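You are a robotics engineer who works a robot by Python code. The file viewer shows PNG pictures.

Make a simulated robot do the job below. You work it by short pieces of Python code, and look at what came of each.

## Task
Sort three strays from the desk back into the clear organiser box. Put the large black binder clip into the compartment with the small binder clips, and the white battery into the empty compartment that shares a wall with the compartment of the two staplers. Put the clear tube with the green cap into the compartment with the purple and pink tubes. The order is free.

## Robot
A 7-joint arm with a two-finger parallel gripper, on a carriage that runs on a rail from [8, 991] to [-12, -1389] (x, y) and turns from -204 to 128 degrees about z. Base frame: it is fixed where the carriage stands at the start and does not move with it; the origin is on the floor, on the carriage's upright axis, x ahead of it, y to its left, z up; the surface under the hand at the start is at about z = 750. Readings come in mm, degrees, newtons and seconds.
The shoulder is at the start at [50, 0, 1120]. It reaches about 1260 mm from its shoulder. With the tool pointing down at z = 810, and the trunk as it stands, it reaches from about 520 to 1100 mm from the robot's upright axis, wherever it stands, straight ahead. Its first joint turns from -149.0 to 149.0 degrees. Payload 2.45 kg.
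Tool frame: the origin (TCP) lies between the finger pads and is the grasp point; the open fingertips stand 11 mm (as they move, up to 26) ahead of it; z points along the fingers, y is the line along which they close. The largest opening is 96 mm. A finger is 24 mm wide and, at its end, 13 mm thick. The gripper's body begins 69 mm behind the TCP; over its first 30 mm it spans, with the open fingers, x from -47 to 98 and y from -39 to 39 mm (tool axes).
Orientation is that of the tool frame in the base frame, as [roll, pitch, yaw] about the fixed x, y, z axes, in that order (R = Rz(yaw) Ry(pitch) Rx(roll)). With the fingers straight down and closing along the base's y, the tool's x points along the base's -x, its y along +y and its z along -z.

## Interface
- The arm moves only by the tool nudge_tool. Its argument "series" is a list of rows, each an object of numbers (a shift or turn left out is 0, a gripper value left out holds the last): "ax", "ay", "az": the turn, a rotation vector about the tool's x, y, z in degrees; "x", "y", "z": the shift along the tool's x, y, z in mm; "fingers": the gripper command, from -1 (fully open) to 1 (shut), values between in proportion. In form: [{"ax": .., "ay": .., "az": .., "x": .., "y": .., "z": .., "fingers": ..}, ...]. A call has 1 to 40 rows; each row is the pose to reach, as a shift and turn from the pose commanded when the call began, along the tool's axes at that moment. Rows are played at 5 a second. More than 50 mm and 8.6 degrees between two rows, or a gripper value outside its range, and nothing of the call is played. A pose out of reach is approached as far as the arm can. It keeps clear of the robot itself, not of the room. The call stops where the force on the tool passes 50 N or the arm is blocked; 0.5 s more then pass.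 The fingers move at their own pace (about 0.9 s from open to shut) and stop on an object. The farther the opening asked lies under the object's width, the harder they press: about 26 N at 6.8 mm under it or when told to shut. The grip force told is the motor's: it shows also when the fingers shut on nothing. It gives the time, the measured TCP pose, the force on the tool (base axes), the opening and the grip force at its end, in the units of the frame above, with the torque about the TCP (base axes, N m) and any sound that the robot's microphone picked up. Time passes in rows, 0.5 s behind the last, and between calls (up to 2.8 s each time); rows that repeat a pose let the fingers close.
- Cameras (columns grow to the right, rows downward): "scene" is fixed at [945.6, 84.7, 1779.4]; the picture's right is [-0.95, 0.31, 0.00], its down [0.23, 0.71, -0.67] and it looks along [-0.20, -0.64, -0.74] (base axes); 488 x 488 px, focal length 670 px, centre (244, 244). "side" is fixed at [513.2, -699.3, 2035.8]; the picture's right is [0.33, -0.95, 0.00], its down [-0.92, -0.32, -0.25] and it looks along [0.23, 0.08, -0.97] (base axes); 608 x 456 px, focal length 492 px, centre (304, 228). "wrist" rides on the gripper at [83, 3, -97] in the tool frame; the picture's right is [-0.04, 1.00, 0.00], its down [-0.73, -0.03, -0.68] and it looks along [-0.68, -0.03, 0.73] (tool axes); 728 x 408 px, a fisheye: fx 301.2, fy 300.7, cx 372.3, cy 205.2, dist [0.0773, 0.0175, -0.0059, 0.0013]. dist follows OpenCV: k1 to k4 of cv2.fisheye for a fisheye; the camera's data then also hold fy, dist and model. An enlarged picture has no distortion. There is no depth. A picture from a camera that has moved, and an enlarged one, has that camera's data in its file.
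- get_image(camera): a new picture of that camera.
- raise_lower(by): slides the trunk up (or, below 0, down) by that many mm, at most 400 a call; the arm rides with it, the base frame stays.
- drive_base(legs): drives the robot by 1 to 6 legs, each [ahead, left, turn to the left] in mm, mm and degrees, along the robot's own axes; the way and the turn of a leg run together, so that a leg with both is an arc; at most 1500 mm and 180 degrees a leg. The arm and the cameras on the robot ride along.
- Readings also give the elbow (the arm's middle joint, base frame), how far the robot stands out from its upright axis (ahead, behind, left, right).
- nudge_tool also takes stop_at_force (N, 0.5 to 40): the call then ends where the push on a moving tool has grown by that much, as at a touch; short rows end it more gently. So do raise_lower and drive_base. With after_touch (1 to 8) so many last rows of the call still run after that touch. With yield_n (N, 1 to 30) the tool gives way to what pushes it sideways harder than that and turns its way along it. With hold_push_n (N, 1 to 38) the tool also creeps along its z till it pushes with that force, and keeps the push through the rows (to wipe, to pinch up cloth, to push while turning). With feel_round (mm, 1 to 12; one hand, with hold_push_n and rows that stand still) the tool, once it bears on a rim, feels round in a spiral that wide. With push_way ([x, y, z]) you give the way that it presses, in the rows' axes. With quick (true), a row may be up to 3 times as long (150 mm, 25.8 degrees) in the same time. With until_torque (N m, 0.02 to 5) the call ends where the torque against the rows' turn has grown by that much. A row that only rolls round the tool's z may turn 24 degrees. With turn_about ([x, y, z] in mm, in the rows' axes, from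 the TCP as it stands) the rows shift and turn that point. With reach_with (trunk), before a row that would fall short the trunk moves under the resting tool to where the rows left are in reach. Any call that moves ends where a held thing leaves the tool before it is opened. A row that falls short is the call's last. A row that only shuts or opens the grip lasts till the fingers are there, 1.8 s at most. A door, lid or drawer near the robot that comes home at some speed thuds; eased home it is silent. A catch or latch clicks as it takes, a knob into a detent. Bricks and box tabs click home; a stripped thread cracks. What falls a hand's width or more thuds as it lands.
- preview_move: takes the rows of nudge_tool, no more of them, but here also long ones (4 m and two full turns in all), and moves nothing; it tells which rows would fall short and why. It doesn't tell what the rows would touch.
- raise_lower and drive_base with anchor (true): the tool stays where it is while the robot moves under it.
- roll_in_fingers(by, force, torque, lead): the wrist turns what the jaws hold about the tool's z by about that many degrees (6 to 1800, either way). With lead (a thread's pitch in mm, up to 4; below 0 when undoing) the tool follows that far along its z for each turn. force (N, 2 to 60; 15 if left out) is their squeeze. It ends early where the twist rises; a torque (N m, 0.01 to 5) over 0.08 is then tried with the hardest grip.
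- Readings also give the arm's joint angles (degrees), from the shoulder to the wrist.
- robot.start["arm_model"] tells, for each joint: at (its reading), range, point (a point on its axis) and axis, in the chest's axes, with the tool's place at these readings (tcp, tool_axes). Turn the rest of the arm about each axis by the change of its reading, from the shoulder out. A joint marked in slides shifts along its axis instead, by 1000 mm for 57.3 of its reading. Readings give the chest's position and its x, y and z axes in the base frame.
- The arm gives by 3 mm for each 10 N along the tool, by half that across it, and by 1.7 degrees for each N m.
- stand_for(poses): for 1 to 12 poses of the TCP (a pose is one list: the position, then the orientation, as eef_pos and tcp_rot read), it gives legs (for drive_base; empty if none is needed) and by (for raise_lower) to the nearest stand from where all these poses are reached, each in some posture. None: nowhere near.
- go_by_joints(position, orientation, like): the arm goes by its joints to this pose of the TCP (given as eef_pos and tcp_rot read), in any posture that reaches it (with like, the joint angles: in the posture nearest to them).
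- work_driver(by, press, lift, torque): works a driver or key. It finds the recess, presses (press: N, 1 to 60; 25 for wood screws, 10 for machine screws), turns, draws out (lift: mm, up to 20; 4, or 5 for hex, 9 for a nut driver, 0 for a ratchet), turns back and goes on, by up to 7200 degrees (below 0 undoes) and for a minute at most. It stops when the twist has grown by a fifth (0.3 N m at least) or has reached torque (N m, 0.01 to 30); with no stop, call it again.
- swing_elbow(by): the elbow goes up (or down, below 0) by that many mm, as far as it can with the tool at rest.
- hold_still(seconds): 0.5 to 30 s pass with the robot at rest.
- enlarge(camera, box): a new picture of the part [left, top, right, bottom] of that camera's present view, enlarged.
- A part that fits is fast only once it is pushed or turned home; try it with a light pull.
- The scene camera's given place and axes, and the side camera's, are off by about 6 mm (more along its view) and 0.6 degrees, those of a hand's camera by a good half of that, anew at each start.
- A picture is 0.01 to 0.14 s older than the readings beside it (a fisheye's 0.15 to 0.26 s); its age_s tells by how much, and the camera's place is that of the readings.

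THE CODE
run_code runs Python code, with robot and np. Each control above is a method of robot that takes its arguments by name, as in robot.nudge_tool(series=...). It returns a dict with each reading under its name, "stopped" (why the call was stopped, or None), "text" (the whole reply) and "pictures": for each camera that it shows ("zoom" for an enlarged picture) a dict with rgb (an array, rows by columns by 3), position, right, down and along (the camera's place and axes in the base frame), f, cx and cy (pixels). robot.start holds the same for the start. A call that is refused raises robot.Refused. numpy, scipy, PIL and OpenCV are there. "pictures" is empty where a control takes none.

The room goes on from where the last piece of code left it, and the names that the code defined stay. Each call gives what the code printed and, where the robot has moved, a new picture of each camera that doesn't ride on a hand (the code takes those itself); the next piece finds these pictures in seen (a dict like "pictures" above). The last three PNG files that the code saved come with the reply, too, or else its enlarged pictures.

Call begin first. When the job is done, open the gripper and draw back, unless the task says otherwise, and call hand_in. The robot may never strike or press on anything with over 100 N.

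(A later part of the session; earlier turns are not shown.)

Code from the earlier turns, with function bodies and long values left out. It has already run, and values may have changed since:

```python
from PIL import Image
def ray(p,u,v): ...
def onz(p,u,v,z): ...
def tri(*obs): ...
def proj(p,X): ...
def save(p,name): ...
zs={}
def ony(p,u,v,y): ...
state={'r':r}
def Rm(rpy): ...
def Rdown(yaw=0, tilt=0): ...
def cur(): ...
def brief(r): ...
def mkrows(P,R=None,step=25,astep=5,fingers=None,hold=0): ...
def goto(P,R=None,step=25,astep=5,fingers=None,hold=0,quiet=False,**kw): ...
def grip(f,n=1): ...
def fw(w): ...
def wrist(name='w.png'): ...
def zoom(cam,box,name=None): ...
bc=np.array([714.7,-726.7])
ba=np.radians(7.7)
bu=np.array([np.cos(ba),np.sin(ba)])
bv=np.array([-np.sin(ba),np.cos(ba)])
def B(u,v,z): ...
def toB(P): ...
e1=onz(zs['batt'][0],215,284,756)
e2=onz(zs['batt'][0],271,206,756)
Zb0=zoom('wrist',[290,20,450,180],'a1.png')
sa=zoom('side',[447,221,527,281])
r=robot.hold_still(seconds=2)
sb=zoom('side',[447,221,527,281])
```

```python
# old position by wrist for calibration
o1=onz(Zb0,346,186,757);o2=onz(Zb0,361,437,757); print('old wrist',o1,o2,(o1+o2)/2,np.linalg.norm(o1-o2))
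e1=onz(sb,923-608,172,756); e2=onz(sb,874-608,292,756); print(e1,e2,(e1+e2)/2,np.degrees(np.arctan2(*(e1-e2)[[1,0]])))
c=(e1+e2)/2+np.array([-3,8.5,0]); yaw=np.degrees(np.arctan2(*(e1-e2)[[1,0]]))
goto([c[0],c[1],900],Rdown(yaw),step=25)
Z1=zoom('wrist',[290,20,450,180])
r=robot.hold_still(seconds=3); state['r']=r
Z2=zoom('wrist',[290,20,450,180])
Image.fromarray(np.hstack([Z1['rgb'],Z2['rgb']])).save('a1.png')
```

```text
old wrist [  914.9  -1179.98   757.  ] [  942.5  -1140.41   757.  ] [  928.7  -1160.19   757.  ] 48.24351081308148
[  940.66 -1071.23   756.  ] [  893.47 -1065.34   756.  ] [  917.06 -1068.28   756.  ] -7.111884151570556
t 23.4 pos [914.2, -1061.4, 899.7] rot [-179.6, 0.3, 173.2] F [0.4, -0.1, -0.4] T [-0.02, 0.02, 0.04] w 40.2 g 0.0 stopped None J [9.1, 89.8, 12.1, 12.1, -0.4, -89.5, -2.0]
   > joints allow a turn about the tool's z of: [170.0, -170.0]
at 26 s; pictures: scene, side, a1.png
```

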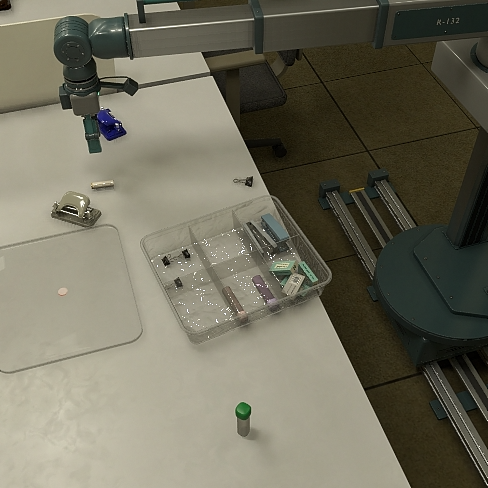

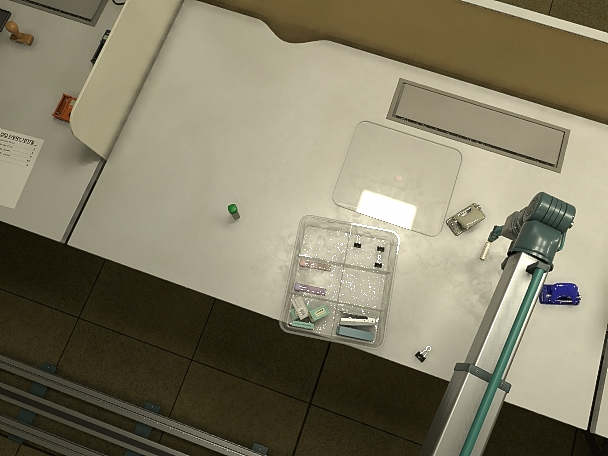

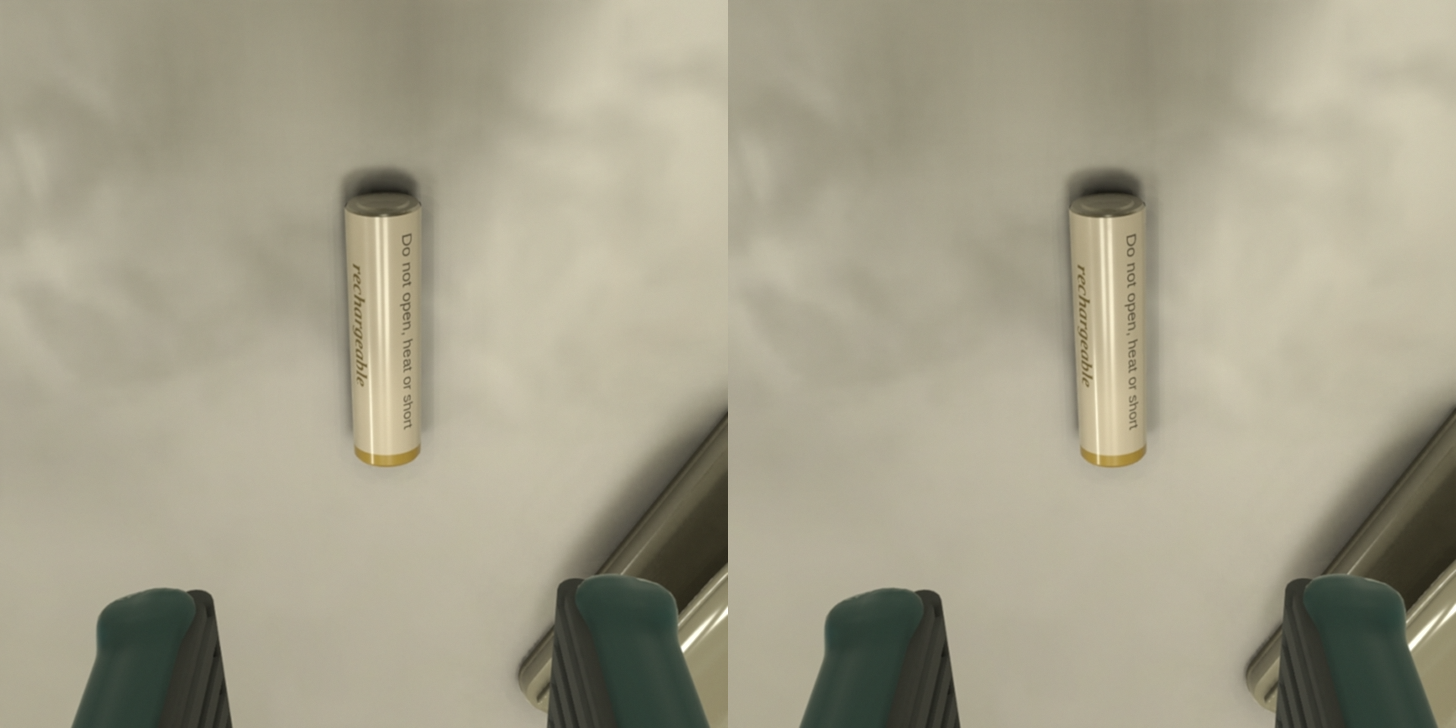

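```python
o1=onz(Z2,1107-728,205,757);o2=onz(Z2,1113-728,453,757); print(o1,o2,(o1+o2)/2,np.linalg.norm(o1-o2),np.degrees(np.arctan2(*(o2-o1)[[1,0]])))
print('punch corner',onz(Z2,520,680,752))
c=(o1+o2)/2; yaw=np.degrees(np.arctan2(*(o2-o1)[[1,0]]))
goto([c[0],c[1],815],Rdown(yaw),step=15,hold=1)
Z3=zoom('wrist',[290,60,450,220],'a2.png')
```

```text
[  895.48 -1059.37   757.  ] [  943.43 -1065.56   757.  ] [  919.46 -1062.46   757.  ] 48.34611806114441 -7.354599491366813
punch corner [ 1010.54 -1041.53   752.  ]
t 28.2 pos [919.5, -1061.2, 815.0] rot [179.8, 0.2, 172.7] F [-0.8, 0.5, 1.4] T [-0.01, 0.01, 0.0] w 40.2 g 0.2 stopped None J [9.2, 84.3, 12.4, 12.4, 0.1, -84.0, -1.6]
   > joints allow a turn about the tool's z of: [170.0, -170.0]
at 28 s; pictures: scene, side, a2.png
```

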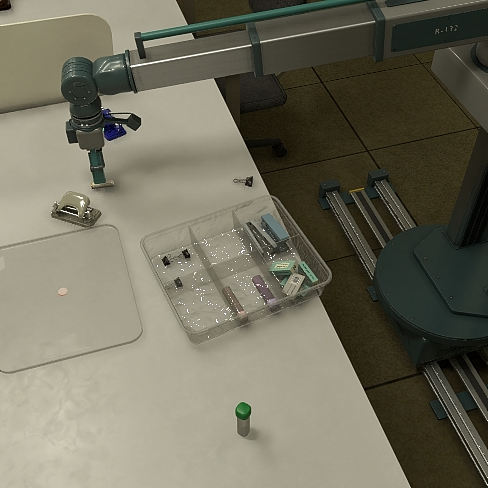

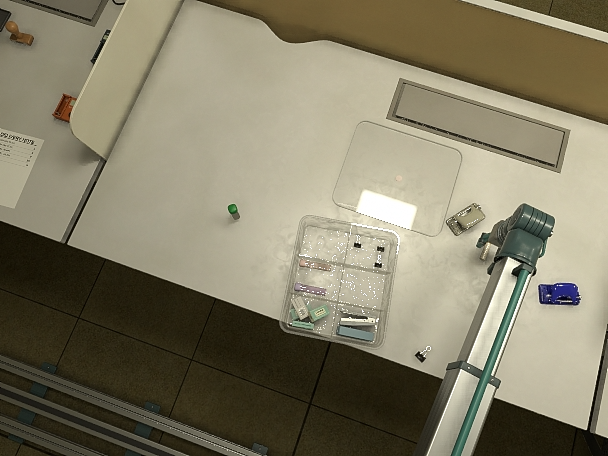

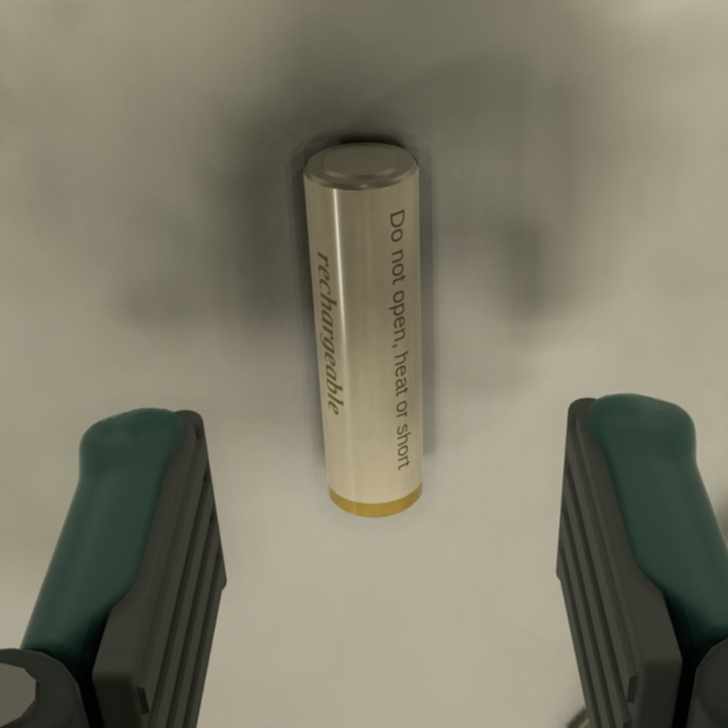

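```python
print(tri((Z2,1107-728,205),(Z3,361,165)),tri((Z2,1113-728,453),(Z3,375,494)))
o1=onz(Z3,361,165,757);o2=onz(Z3,375,494,757); c=(o1+o2)/2; print(c,np.linalg.norm(o1-o2),np.degrees(np.arctan2(*(o2-o1)[[1,0]])))
p0,R0=cur()
# fingertip corners in tool frame assuming |y|=20
for uv in [(203,412),(226,583),(571,400),(556,575)]:
    o,d=ray(Z3,*uv); ot=R0.T@(o-p0); dt=R0.T@d
    xx=12 if uv[1]<500 else -12
    print(uv, ot+dt*(xx-ot[0])/dt[0])
goto([c[0],c[1],785],Rdown(yaw),step=10,hold=1)
r=goto([c[0],c[1],765],Rdown(yaw),step=1.5,stop_at_force=3)
```

```text
(array([  897.54, -1060.63,   748.65]), [0.9, 0.9]) (array([  944.49, -1066.71,   754.35]), [1.0, 1.0])
[  918.26 -1064.14   757.  ] 48.78259412281687 -7.607207239796916
(203, 412) [ 12.   -20.96  24.6 ]
(226, 583) [-12.   -21.28  24.27]
(571, 400) [12.   19.41 24.38]
(556, 575) [-12.    19.08  23.8 ]
t 29.5 pos [916.7, -1064.6, 786.0] rot [179.7, -0.4, 172.6] F [-0.7, 0.3, 0.9] T [0.0, -0.01, -0.05] w 40.2 g 0.0 stopped None J [9.4, 82.4, 12.5, 12.5, 0.2, -82.7, -1.9]
   > joints allow a turn about the tool's z of: [170.0, -170.0]
t 32.1 pos [918.9, -1063.6, 775.3] rot [-179.9, 0.0, 172.7] F [-0.4, -0.8, 0.3] T [0.01, 0.02, -0.02] w 40.2 g 0.0 stopped stopped in row 10: the force on the tool changed by as much as was asked; the commanded pose now lies on the row's line, as far along as the tool got J [9.3, 81.8, 12.5, 12.5, -0.1, -81.8, -1.7]
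   > joints allow a turn about the tool's z of: [170.0, -170.0]
   > stopped in row 10: the force on the tool changed by as much as was asked; the commanded pose now lies on the row's line, as far along as the tool got
at 32 s; pictures: scene, side
```

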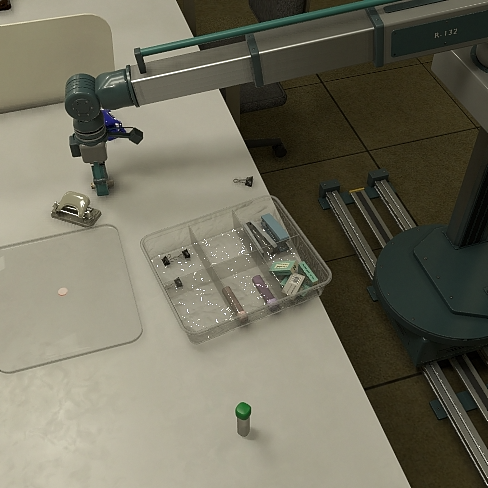

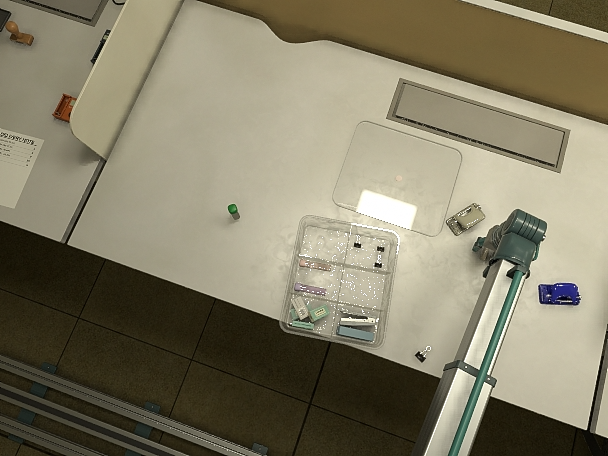

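```python
goto([c[0],c[1],777.7],Rdown(yaw),step=3,hold=1)
rows=[dict(fingers=fw(w)) for w in (32,25,19,14,10,7,7,7)]
r=robot.nudge_tool(series=rows); state['r']=r; brief(r)
Z4=zoom('wrist',[290,90,450,250],'a2.png')
```

```text
t 32.6 pos [918.3, -1064.2, 778.1] rot [-179.8, 0.0, 172.7] F [0.2, -0.1, -0.2] T [0.0, -0.01, -0.03] w 40.2 g 0.1 stopped None J [9.3, 81.9, 12.5, 12.5, -0.2, -81.9, -1.7]
   > joints allow a turn about the tool's z of: [170.0, -170.0]
t 36.1 pos [918.3, -1064.3, 778.1] rot [-179.8, 0.0, 172.7] F [0.8, -0.4, -0.7] T [-0.01, 0.01, 0.01] w 13.9 g 25.8 stopped None J [9.3, 81.9, 12.5, 12.5, -0.2, -81.9, -1.7]
   > mean force: [-0.1, 0.18, -0.03]
   > joints allow a turn about the tool's z of: [170.0, -170.0]
at 36 s; pictures: scene, side, a2.png
```

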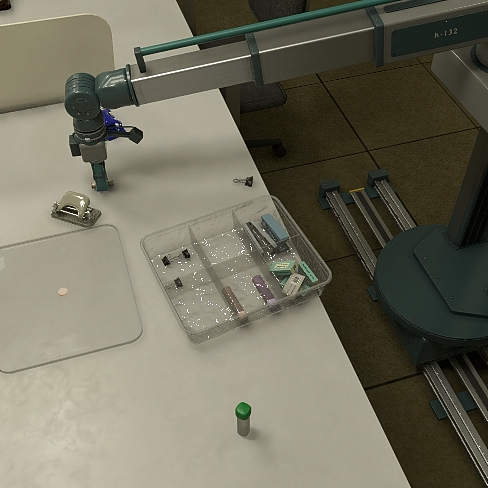

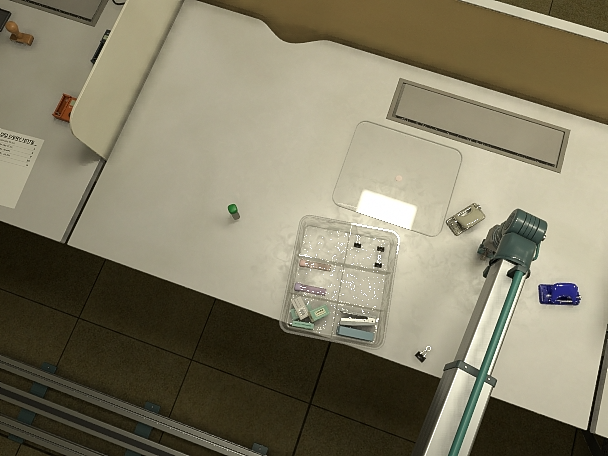

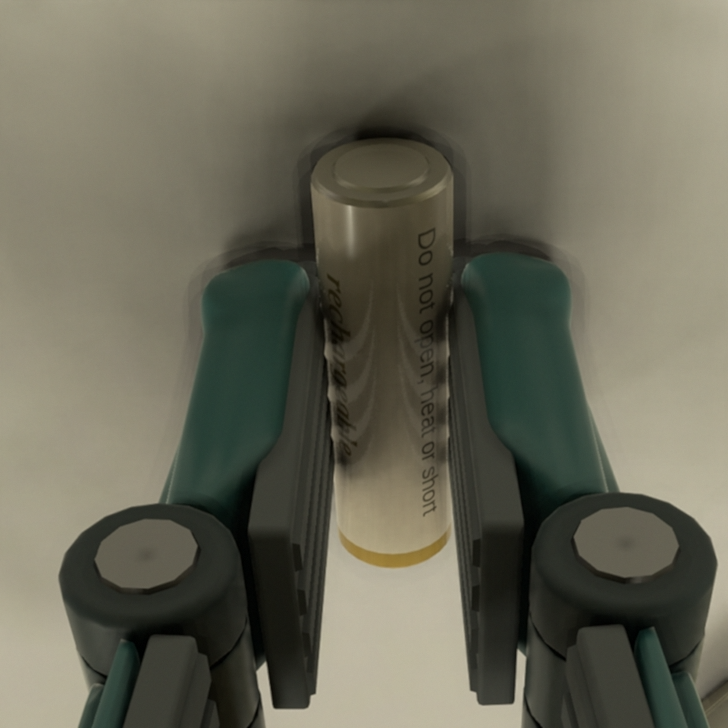

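```python
goto([c[0],c[1],890],Rdown(yaw),step=12)
goto(B(-4,-57,890),Rdown(7.7),step=18,hold=1)
W=wrist(); Z5=zoom('wrist',[220,0,520,240],'a2.png')
```

```text
t 38.7 pos [917.6, -1064.8, 888.6] rot [-179.8, 0.0, 172.7] F [-0.5, 0.1, 0.2] T [0.02, 0.02, -0.04] w 13.9 g 25.7 stopped None J [9.3, 89.0, 12.2, 12.2, -0.2, -89.1, -1.7]
   > joints allow a turn about the tool's z of: [170.0, -170.0]
t 43.3 pos [720.8, -782.6, 889.6] rot [180.0, 0.2, -172.9] F [0.0, 0.0, -1.0] T [0.02, -0.02, -0.01] w 13.9 g 25.5 stopped None J [-11.5, 89.0, 6.7, 6.7, 0.0, -88.8, 4.6]
   > joints allow a turn about the tool's z of: [160.0, -170.0]
at 43 s; pictures: scene, side, w.png, a2.png
```

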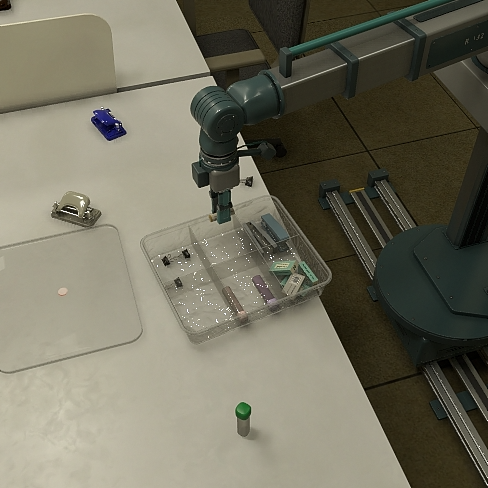

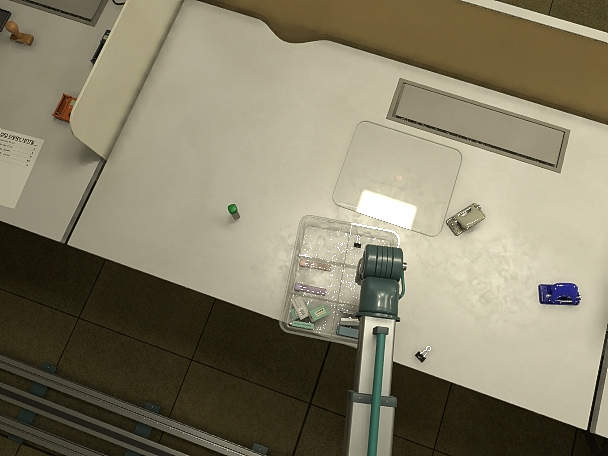

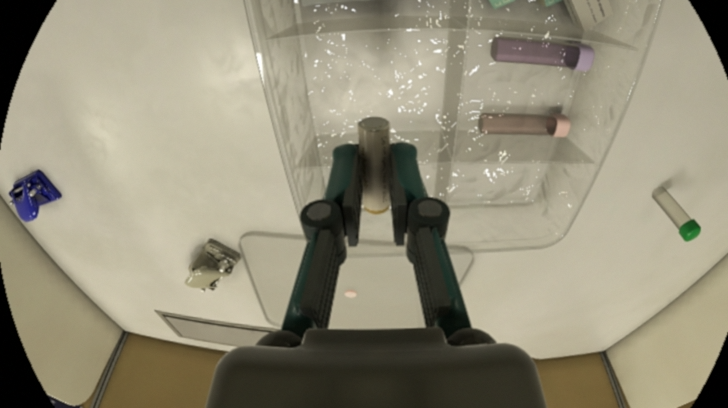

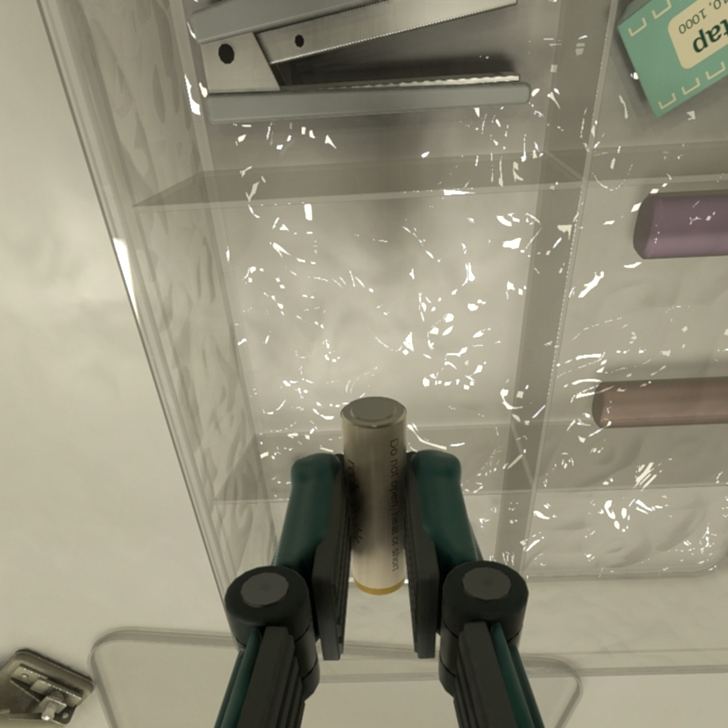

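```python
for uv in [(134,205),(584,180),(533,491),(212,502)]: print(toB(onz(Z5,*uv,800)))
for uv in [(203,172),(544,154),(510,425),(259,433)]: print(toB(onz(Z5,*uv,753)))
goto(B(-4,-57,795),Rdown(7.7),step=8,hold=1,stop_at_force=5)
r=goto(B(-4,-57,774),Rdown(7.7),step=1.2,stop_at_force=2.5)
Z6=zoom('wrist',[220,30,520,270],'a2.png')
```

```text
[ -53.41 -118.51  800.  ]
[-53.24   2.03 800.  ]
[ 45.85   2.01 800.  ]
[  44.9  -119.85  800.  ]
[ -53.16 -109.38  753.  ]
[-52.61   1.59 753.  ]
[ 44.03   1.23 753.  ]
[  42.52 -107.75  753.  ]
t 47.6 pos [717.4, -784.4, 796.2] rot [180.0, 0.1, -171.8] F [0.3, -0.1, 0.0] T [-0.04, -0.01, 0.0] w 13.9 g 25.7 stopped None J [-11.4, 81.2, 6.8, 6.8, 0.1, -81.1, 3.5]
   > joints allow a turn about the tool's z of: [160.0, -170.0]
t 51.5 pos [718.4, -782.9, 780.0] rot [179.8, -0.1, -172.1] F [-0.4, -1.3, -0.1] T [0.0, 0.0, -0.01] w 13.9 g 25.7 stopped stopped in row 17: the force on the tool changed by as much as was asked; the commanded pose now lies on the row's line, as far along as the tool got J [-11.4, 79.9, 6.9, 6.9, 0.2, -80.0, 3.8]
   > joints allow a turn about the tool's z of: [160.0, -170.0]
   > stopped in row 17: the force on the tool changed by as much as was asked; the commanded pose now lies on the row's line, as far along as the tool got
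at 52 s; pictures: scene, side, a2.png
```

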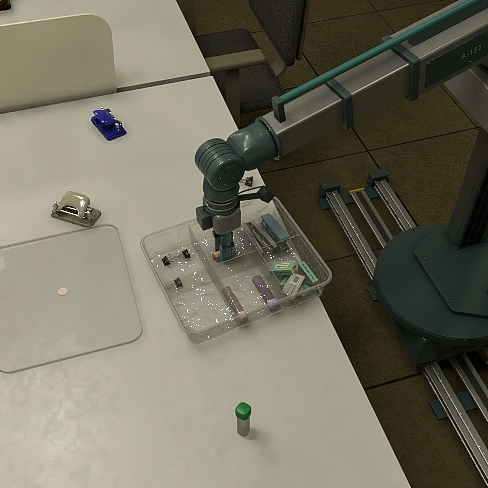

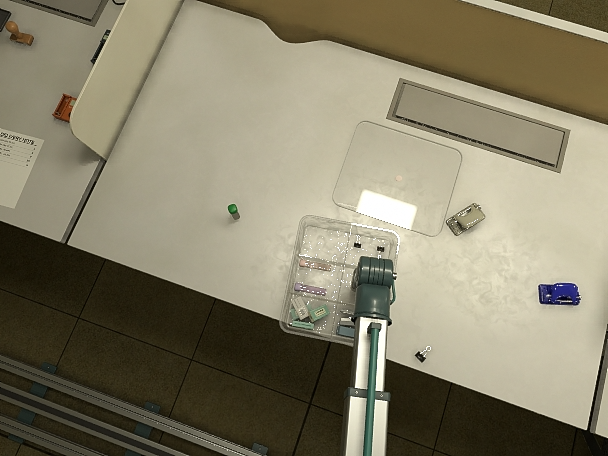

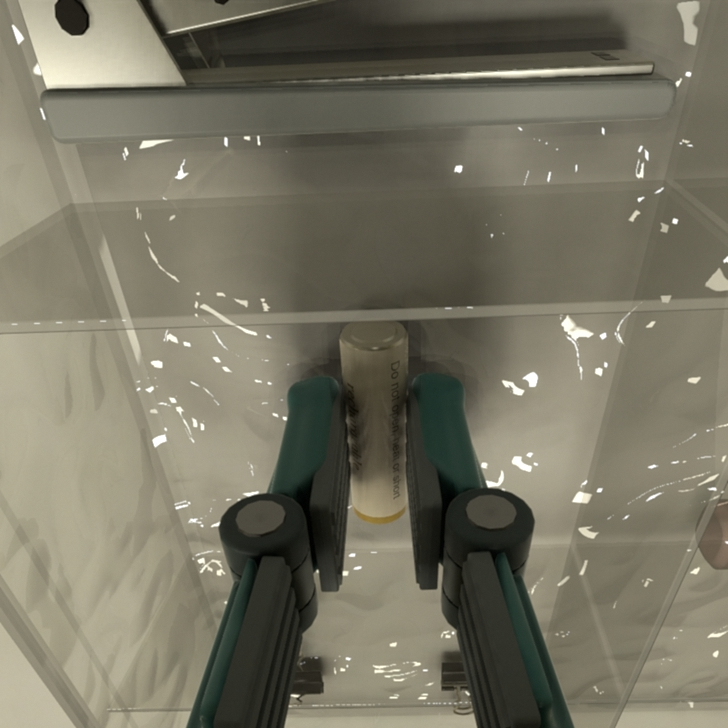

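```python
rows=[dict(fingers=fw(w)) for w in (12,16,20,24,24,24)]
r=robot.nudge_tool(series=rows); state['r']=r; brief(r)
goto(B(-4,-57,890),Rdown(7.7),step=10)
W=wrist()
Z7=zoom('wrist',[220,0,520,240],'a2.png')
```

```text
t 53.2 pos [718.5, -782.9, 780.0] rot [179.8, -0.1, -172.1] F [-0.7, 0.1, -1.1] T [0.04, 0.0, -0.01] w 24.0 g 0.1 stopped None J [-11.4, 79.9, 6.9, 6.9, 0.2, -80.0, 3.8]
   > mean force: [0.0, 0.05, 0.16]
   > joints allow a turn about the tool's z of: [160.0, -170.0]
t 56.1 pos [717.4, -783.4, 890.7] rot [179.8, 0.1, -172.6] F [0.7, 1.2, -1.0] T [0.01, 0.01, -0.05] w 24.0 g 0.0 stopped None J [-11.4, 88.9, 6.6, 6.6, 0.2, -89.0, 4.3]
   > joints allow a turn about the tool's z of: [160.0, -170.0]
at 56 s; pictures: scene, side, w.png, a2.png
```

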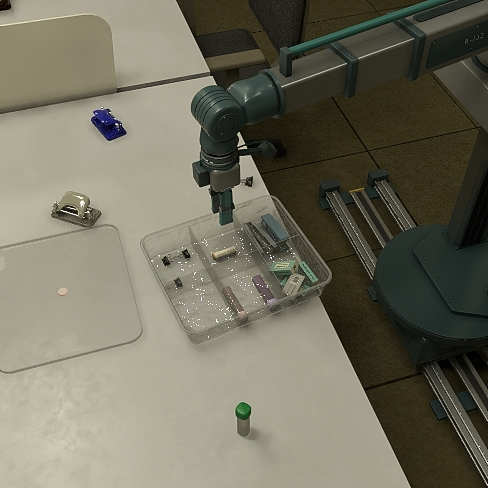

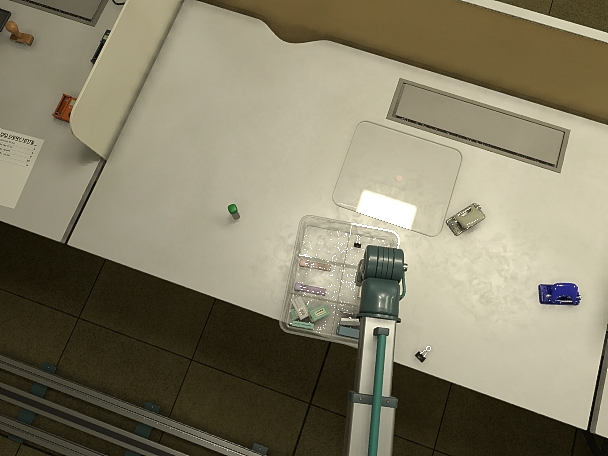

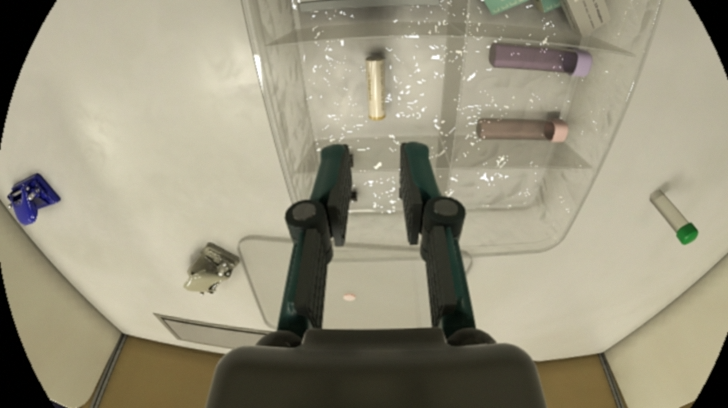

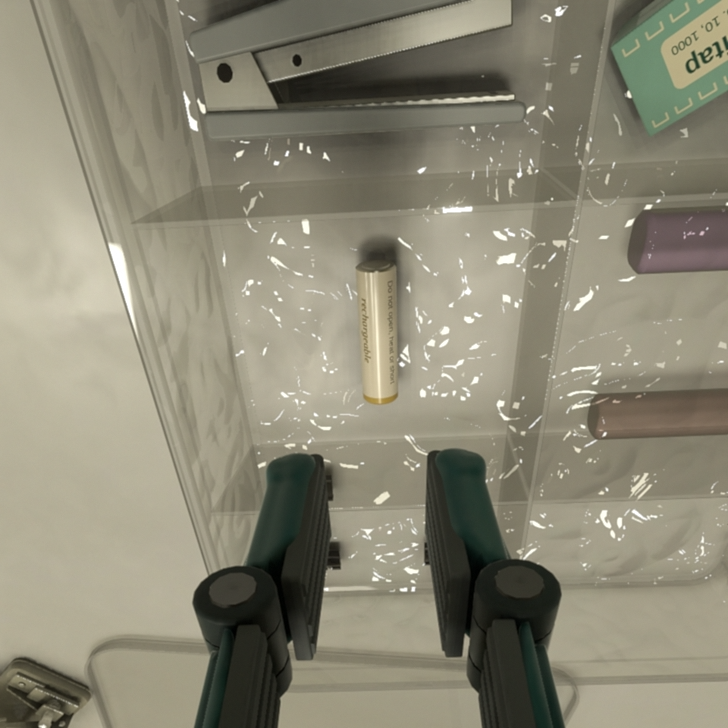

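```python
goto(B(85,-57,880),Rdown(7.7),step=20,fingers=fw(70),hold=1)
Zc=zoom('wrist',[270,10,480,200],'a1.png')
k=zs['clip'][1]
h=onz(k,830-488,188,755); b1=onz(k,735-488,228,758); b2=onz(k,793-488,286,758)
print(h,b1,b2,np.linalg.norm(b1-b2),np.degrees(np.arctan2(*(h-(b1+b2)/2)[[1,0]])),np.degrees(np.arctan2(*(b1-b2)[[1,0]])))
yawc=np.degrees(np.arctan2(*(b1-b2)[[1,0]]))-90
cc=(b1+b2)/2+np.array([0,6,0]); print(cc,yawc)
goto([cc[0],cc[1],880],Rdown(yawc),step=25,fingers=fw(56),hold=1)
Zk=zoom('wrist',[290,20,450,180],'a2.png')
```

```text
t 57.7 pos [805.7, -773.9, 880.8] rot [-179.8, -0.5, -172.2] F [0.3, -0.2, 0.5] T [-0.01, 0.0, -0.03] w 69.5 g 0.0 stopped None J [-10.9, 88.4, 9.2, 9.2, -0.2, -88.8, 3.4]
   > joints allow a turn about the tool's z of: [160.0, -170.0]
[ 628.98 -993.84  755.  ] [ 606.   -966.84  758.  ] [ 594.37 -990.    758.  ] 25.913971318351543 -28.160862628063672 63.343802541836915
[ 600.19 -972.42  758.  ] -26.656197458163085
t 60.6 pos [603.7, -970.6, 877.5] rot [179.6, 0.3, 153.5] F [-1.1, 0.5, -0.2] T [-0.01, 0.01, 0.0] w 55.6 g 0.1 stopped None J [5.1, 87.4, 2.9, 2.9, 0.3, -86.9, 21.7]
   > joints allow a turn about the tool's z of: [150.0, -190.0]
at 61 s; pictures: scene, side, a1.png, a2.png
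```

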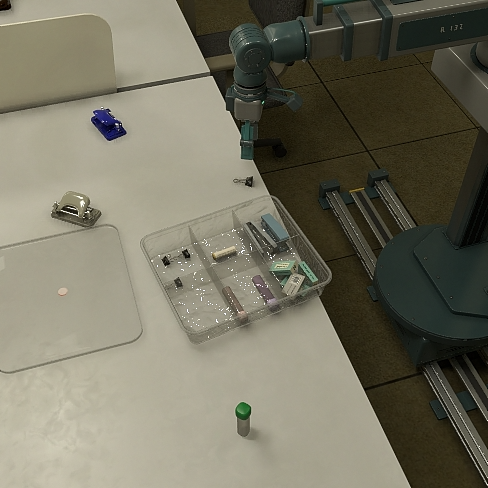

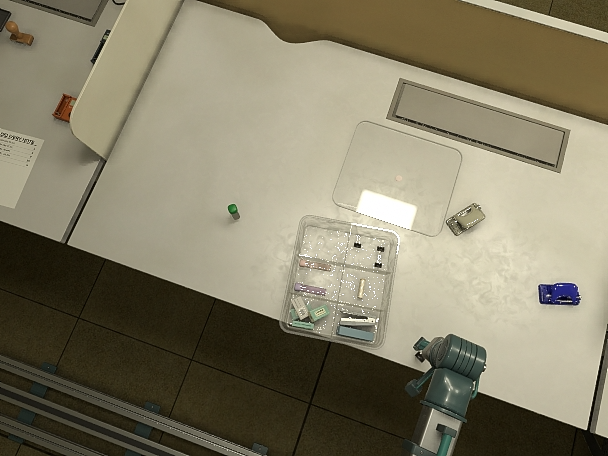

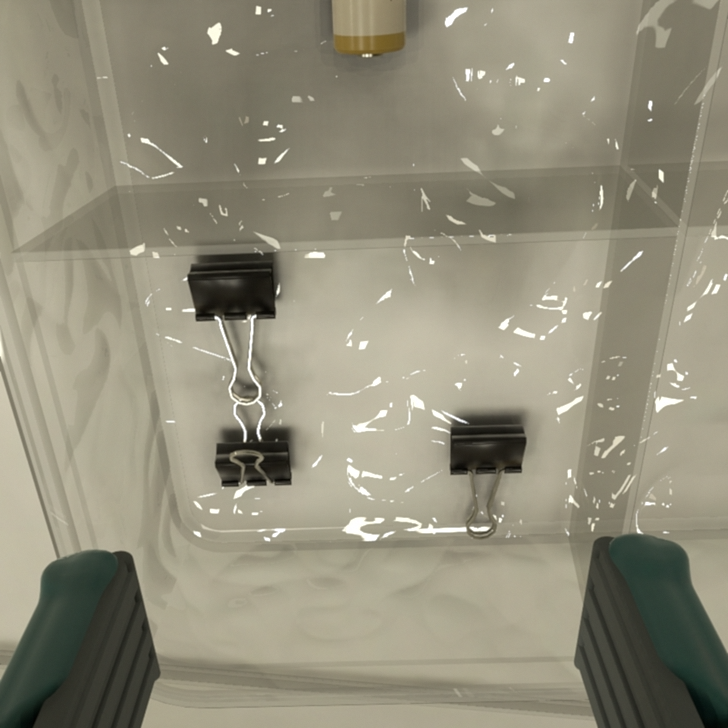

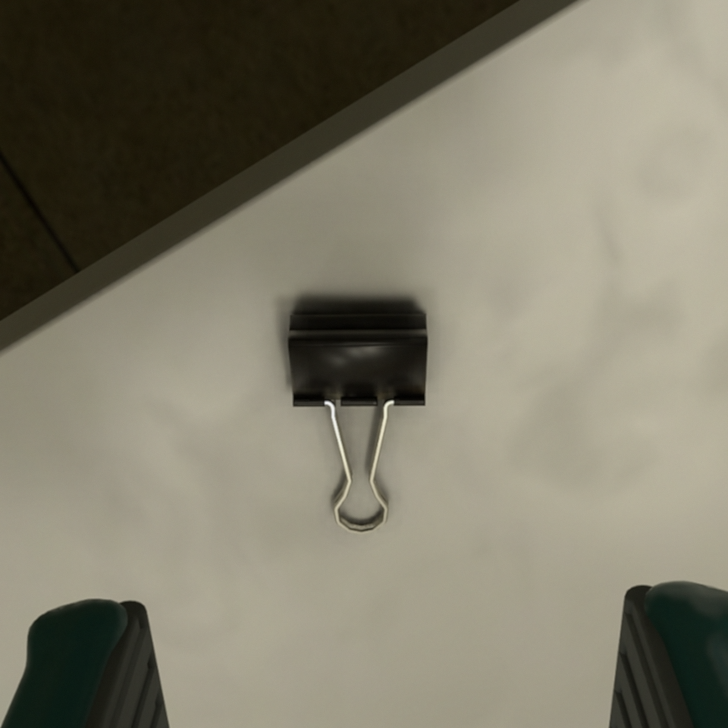

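```python
for n,uv,zz in [('c1 back L',(190,268),759),('c1 back R',(274,264),759),('c1 front R',(275,318),755),('c1 handle',(245,403),754),('c2 L',(216,445),759),('c2 R',(290,443),759),('c2 fR',(291,484),755),('c3 back L',(451,428),759),('c3 back R',(525,426),759),('c3 front L',(451,473),755),('c3 handle',(481,536),754),
  ('floor nl',(118,186),752),('floor nr',(622,165),752),('floor fr',(570,532),752),('floor fl',(185,530),752),('top nl',(12,252),800),('top nr',(680,226),800)]:
    print(n,toB(onz(Zc,*uv,zz)))
pts={n:onz(Zk,*uv,zz) for n,uv,zz in [('bl',(289,335),761),('br',(428,335),761),('fl',(293,405),754),('fr',(425,404),754),('h',(360,531),753),('bl0',(290,313),751),('br0',(426,313),751)]}
for n,v in pts.items(): print(n,v)
print(np.linalg.norm(pts['bl']-pts['br']),np.degrees(np.arctan2(*(pts['br']-pts['bl'])[[1,0]]))-90, np.degrees(np.arctan2(*(pts['h']-(pts['bl']+pts['br'])/2)[[1,0]])))
```

```text
c1 back L [ 61.56 -98.04 759.  ]
c1 back R [ 61.41 -78.81 759.  ]
c1 front R [ 74.61 -80.14 755.  ]
c1 handle [ 95.78 -90.01 754.  ]
c2 L [104.6  -98.17 759.  ]
c2 R [104.73 -78.87 759.  ]
c2 fR [118.56 -80.01 755.  ]
c3 back L [102.12 -37.26 759.  ]
c3 back R [102.26 -18.36 759.  ]
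c3 front L [116.82 -36.45 755.  ]
c3 handle [137.36 -27.08 754.  ]
floor nl [  45.99 -112.63  752.  ]
floor nr [ 46.02  -1.3  752.  ]
floor fr [138.16  -1.3  752.  ]
floor fl [ 133.61 -112.08  752.  ]
top nl [  46.04 -122.68  800.  ]
top nr [ 46.16  -1.21 800.  ]
bl [ 591.54 -982.49  761.  ]
br [ 603.37 -961.15  761.  ]
fl [ 605.11 -990.31  754.  ]
fr [ 617.04 -968.43  754.  ]
h [ 634.77 -992.44  753.  ]
bl0 [ 591.25 -982.61  751.  ]
br0 [ 603.23 -961.    751.  ]
24.409249421919938 -29.004114917119566 -28.926348150715036
at 61 s; pictures: none, as the robot has not moved
```

```python
yawc=-29.0; dirc=np.array([np.cos(np.radians(yawc)),np.sin(np.radians(yawc)),0])
cc=(pts['bl']+pts['br'])/2+dirc*6.5
goto([cc[0],cc[1],805],Rdown(yawc),step=12,fingers=fw(46),hold=2)
Zk2=zoom('wrist',[290,60,450,220],'a2.png')
print(cc,proj(Zk2,[cc[0],cc[1],756]))
```

```text
t 62.5 pos [602.2, -975.9, 802.4] rot [-180.0, -0.1, 150.9] F [0.0, 0.1, -0.6] T [0.02, -0.02, -0.02] w 45.5 g 0.1 stopped None J [5.5, 79.9, 3.2, 3.2, 0.0, -80.1, 23.8]
   > mean force: [-0.05, 0.04, -0.29]
   > joints allow a turn about the tool's z of: [140.0, -190.0]
[ 603.14 -974.97  761.  ] [404.79 385.41]
at 63 s; pictures: scene, side, a2.png
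```

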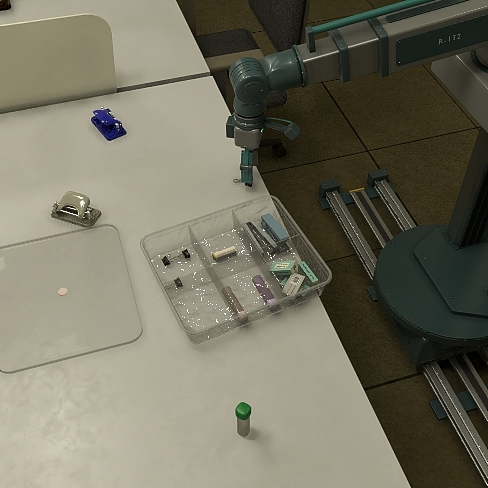

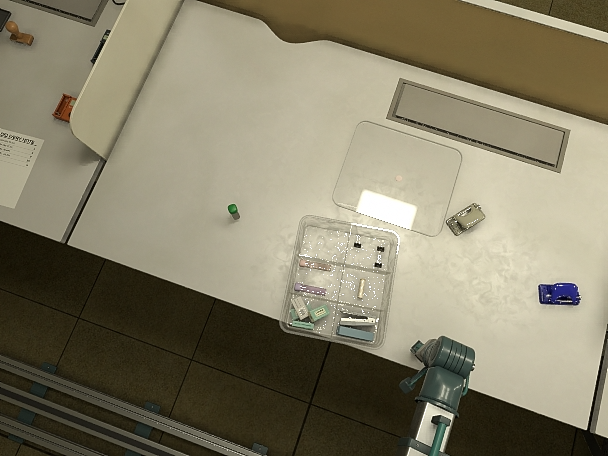

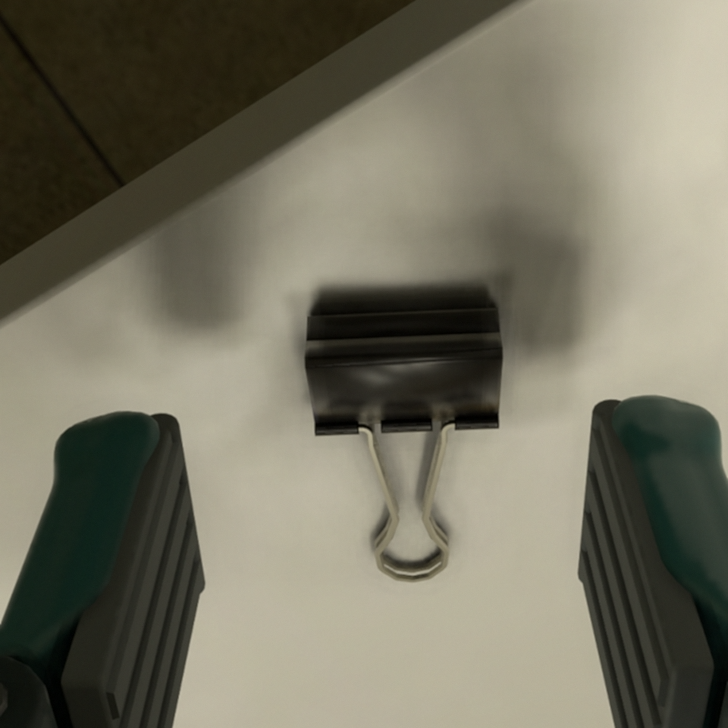

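```python
q=(onz(Zk2,306,352,761)+onz(Zk2,502,347,761))/2+dirc*6.5; print(q)
q=q+0.9*Rdown(yawc)[:,1]
goto([q[0],q[1],783],Rdown(yawc),step=8,hold=1)
r=goto([q[0],q[1],770],Rdown(yawc),step=1.2,stop_at_force=2.5)
zt=r['eef_pos'][2]
r=robot.nudge_tool(series=[dict(z=-2.3)]*2); state['r']=r; brief(r)
rows=[dict(fingers=fw(w)) for w in (40,34,29,25,21,18,18,18)]
r=robot.nudge_tool(series=rows); state['r']=r; brief(r)
Zk3=zoom('wrist',[290,90,450,250],'a2.png')
```

```text
[ 601.96 -974.3   761.  ]
t 63.6 pos [600.8, -974.5, 785.9] rot [-179.9, -0.2, 151.0] F [-0.1, 0.4, -0.4] T [0.01, 0.05, -0.01] w 45.5 g 0.1 stopped None J [5.3, 78.1, 3.3, 3.3, 0.0, -78.3, 24.0]
   > joints allow a turn about the tool's z of: [140.0, -190.0]
t 66.4 pos [601.1, -973.0, 774.7] rot [179.9, 0.2, 150.9] F [-1.1, 1.0, 1.1] T [0.01, -0.02, -0.02] w 45.5 g 0.6 stopped stopped in row 12: the force on the tool changed by as much as was asked; the commanded pose now lies on the row's line, as far along as the tool got J [5.2, 77.1, 3.3, 3.3, -0.1, -77.0, 24.2]
   > joints allow a turn about the tool's z of: [140.0, -190.0]
   > stopped in row 12: the force on the tool changed by as much as was asked; the commanded pose now lies on the row's line, as far along as the tool got
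t 67.1 pos [602.6, -973.0, 776.8] rot [179.9, 0.2, 150.9] F [0.7, 0.0, 0.5] T [0.03, 0.02, -0.01] w 45.5 g 0.1 stopped None J [5.2, 77.4, 3.3, 3.3, -0.1, -77.2, 24.2]
   > joints allow a turn about the tool's z of: [140.0, -190.0]
t 69.2 pos [602.6, -973.0, 776.9] rot [179.9, 0.2, 150.9] F [-0.1, -0.3, 0.8] T [0.03, 0.02, -0.01] w 24.9 g 25.5 stopped None J [5.2, 77.4, 3.3, 3.3, -0.1, -77.2, 24.2]
   > mean force: [-0.15, 0.01, 0.01]
   > joints allow a turn about the tool's z of: [140.0, -190.0]
at 69 s; pictures: scene, side, a2.png
```

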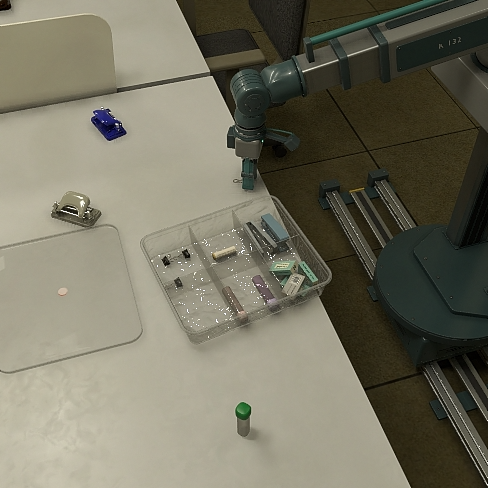

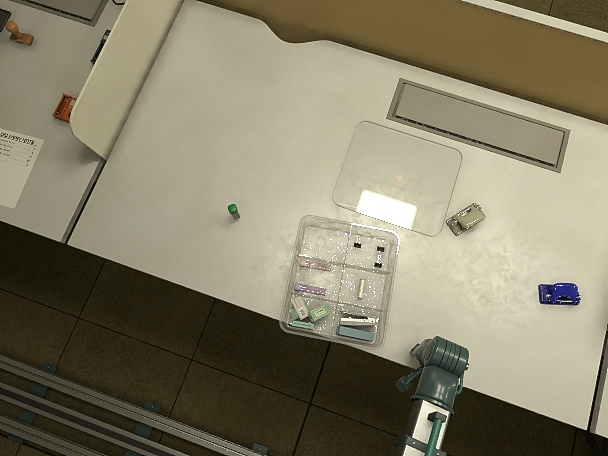

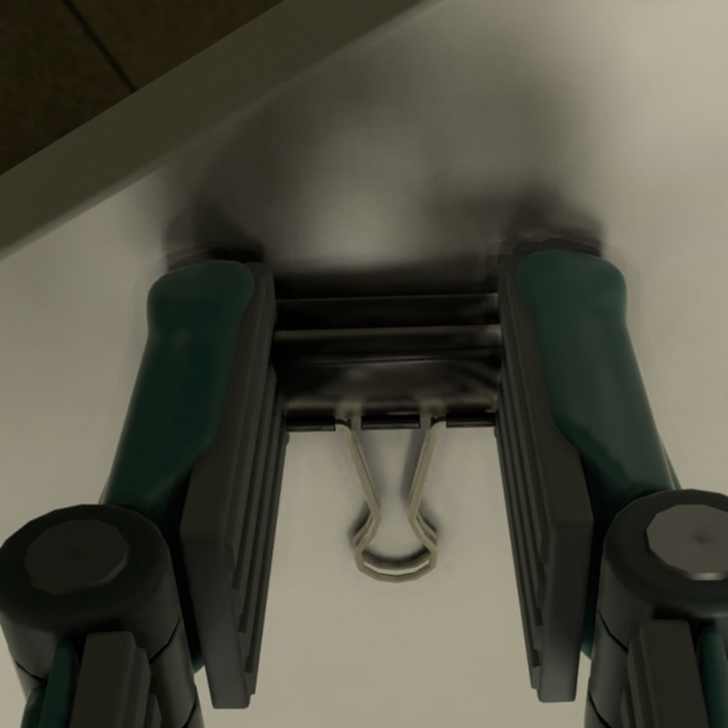

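```python
p0,_=cur()
goto([p0[0]+10,p0[1],875],Rdown(yawc),step=12)
goto(B(69,-46,875),Rdown(7.7),step=18,hold=1)
goto(B(69,-46,840),Rdown(7.7),step=8,hold=2)
W=wrist(); Zc2=zoom('wrist',[240,10,510,260],'a2.png')
p0,R0=cur(); print(toB(p0))
for uv,xx in [((0,570),12),((728,560),12)]:
    o,d=ray(Zk3,*uv); ot=Rdown(yawc).T@(o-np.array([602.6,-973.0,776.9])); dt=Rdown(yawc).T@d
    print(uv, ot+dt*(xx-ot[0])/dt[0])
```

```text
t 71.5 pos [613.6, -972.5, 877.6] rot [-179.9, 0.2, 151.0] F [0.4, 0.1, 1.0] T [0.0, -0.02, 0.0] w 24.9 g 25.5 stopped None J [5.1, 87.3, 3.2, 3.2, -0.1, -87.2, 24.3]
   > joints allow a turn about the tool's z of: [140.0, -190.0]
t 75.3 pos [789.1, -763.7, 872.8] rot [180.0, -0.1, -172.3] F [-0.2, -0.3, 0.1] T [0.0, 0.01, -0.02] w 24.9 g 25.4 stopped None J [-11.9, 87.7, 8.8, 8.8, -0.1, -87.7, 4.6]
   > joints allow a turn about the tool's z of: [160.0, -170.0]
t 76.7 pos [788.0, -762.4, 840.5] rot [179.9, -0.1, -172.3] F [-0.7, 0.1, -0.3] T [0.02, 0.0, 0.03] w 24.9 g 25.2 stopped None J [-12.0, 85.2, 8.8, 8.8, 0.0, -85.3, 4.7]
   > mean force: [-0.06, 0.31, -0.07]
   > joints allow a turn about the tool's z of: [160.0, -170.0]
[ 67.86 -45.2  840.5 ]
(0, 570) [ 12.   -31.73 -23.5 ]
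(728, 560) [ 12.    26.44 -24.82]
at 77 s; pictures: scene, side, w.png, a2.png
```

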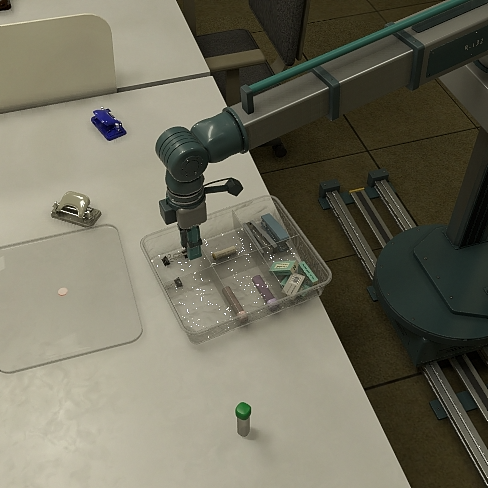

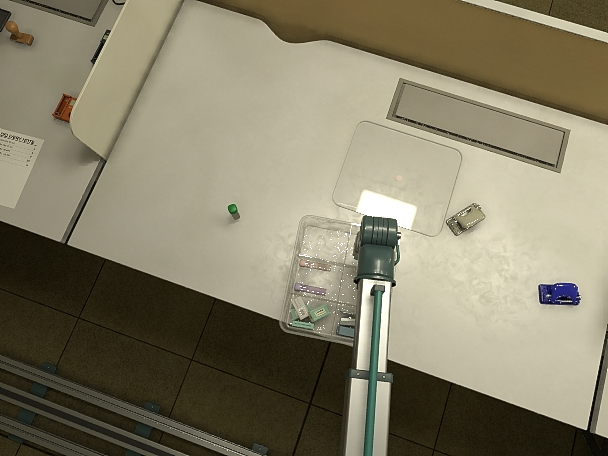

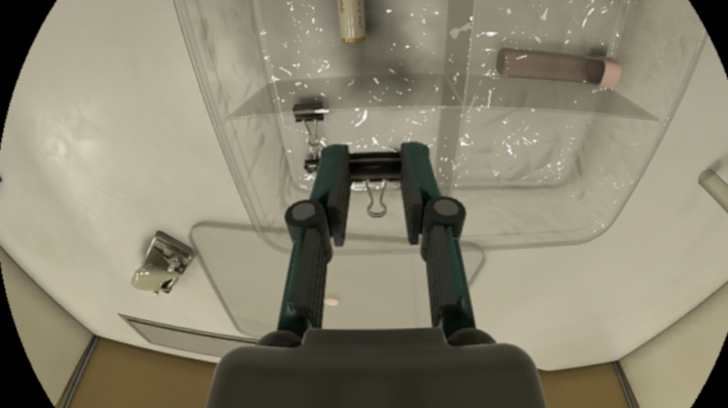

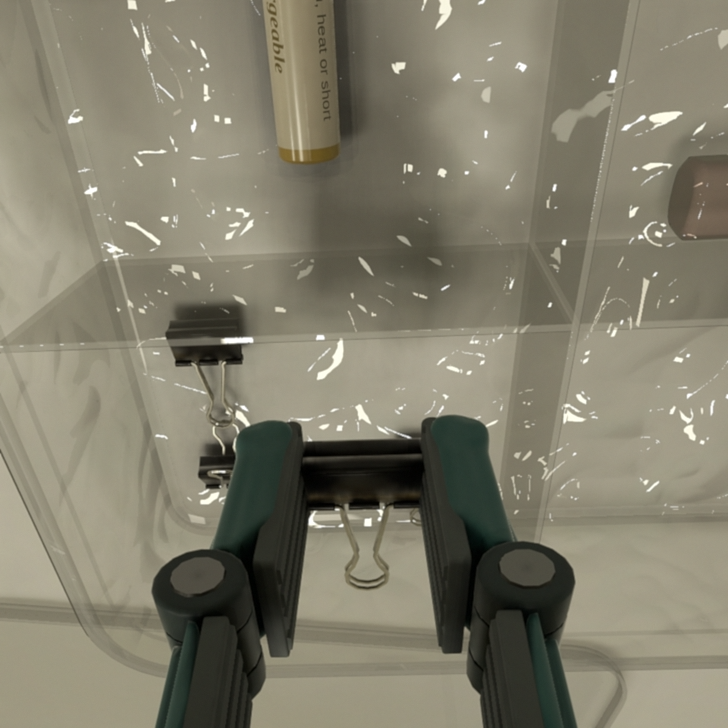

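```python
print(toB(onz(Zc2,575,322,800)),toB(onz(Zc2,241,320,759)))
r=goto(B(68,-45,792),Rdown(7.7),step=6,hold=1,stop_at_force=4)
if not r['stopped']:
    r=goto(B(68,-45,773),Rdown(7.7),step=1.2,stop_at_force=2.5)
Zc3=zoom('wrist',[240,40,510,290],'a2.png'); print(toB(cur()[0]))
```

```text
[ 45.07   0.11 800.  ] [ 59.24 -76.22 759.  ]
t 79.2 pos [787.8, -761.6, 793.3] rot [179.9, -0.1, -172.3] F [-0.2, -0.3, -0.2] T [0.0, 0.04, -0.02] w 24.9 g 25.2 stopped None J [-12.0, 81.7, 8.9, 8.9, 0.0, -81.8, 4.7]
   > joints allow a turn about the tool's z of: [160.0, -170.0]
t 82.2 pos [788.1, -762.8, 781.8] rot [179.9, -0.1, -172.3] F [0.5, -0.8, 0.2] T [-0.02, -0.01, 0.05] w 24.9 g 25.5 stopped stopped in row 12: the force on the tool changed by as much as was asked; the commanded pose now lies on the row's line, as far along as the tool got J [-12.0, 80.9, 9.0, 9.0, 0.0, -80.9, 4.7]
   > joints allow a turn about the tool's z of: [160.0, -170.0]
   > stopped in row 12: the force on the tool changed by as much as was asked; the commanded pose now lies on the row's line, as far along as the tool got
[ 67.9  -45.61 781.8 ]
at 82 s; pictures: scene, side, a2.png
```

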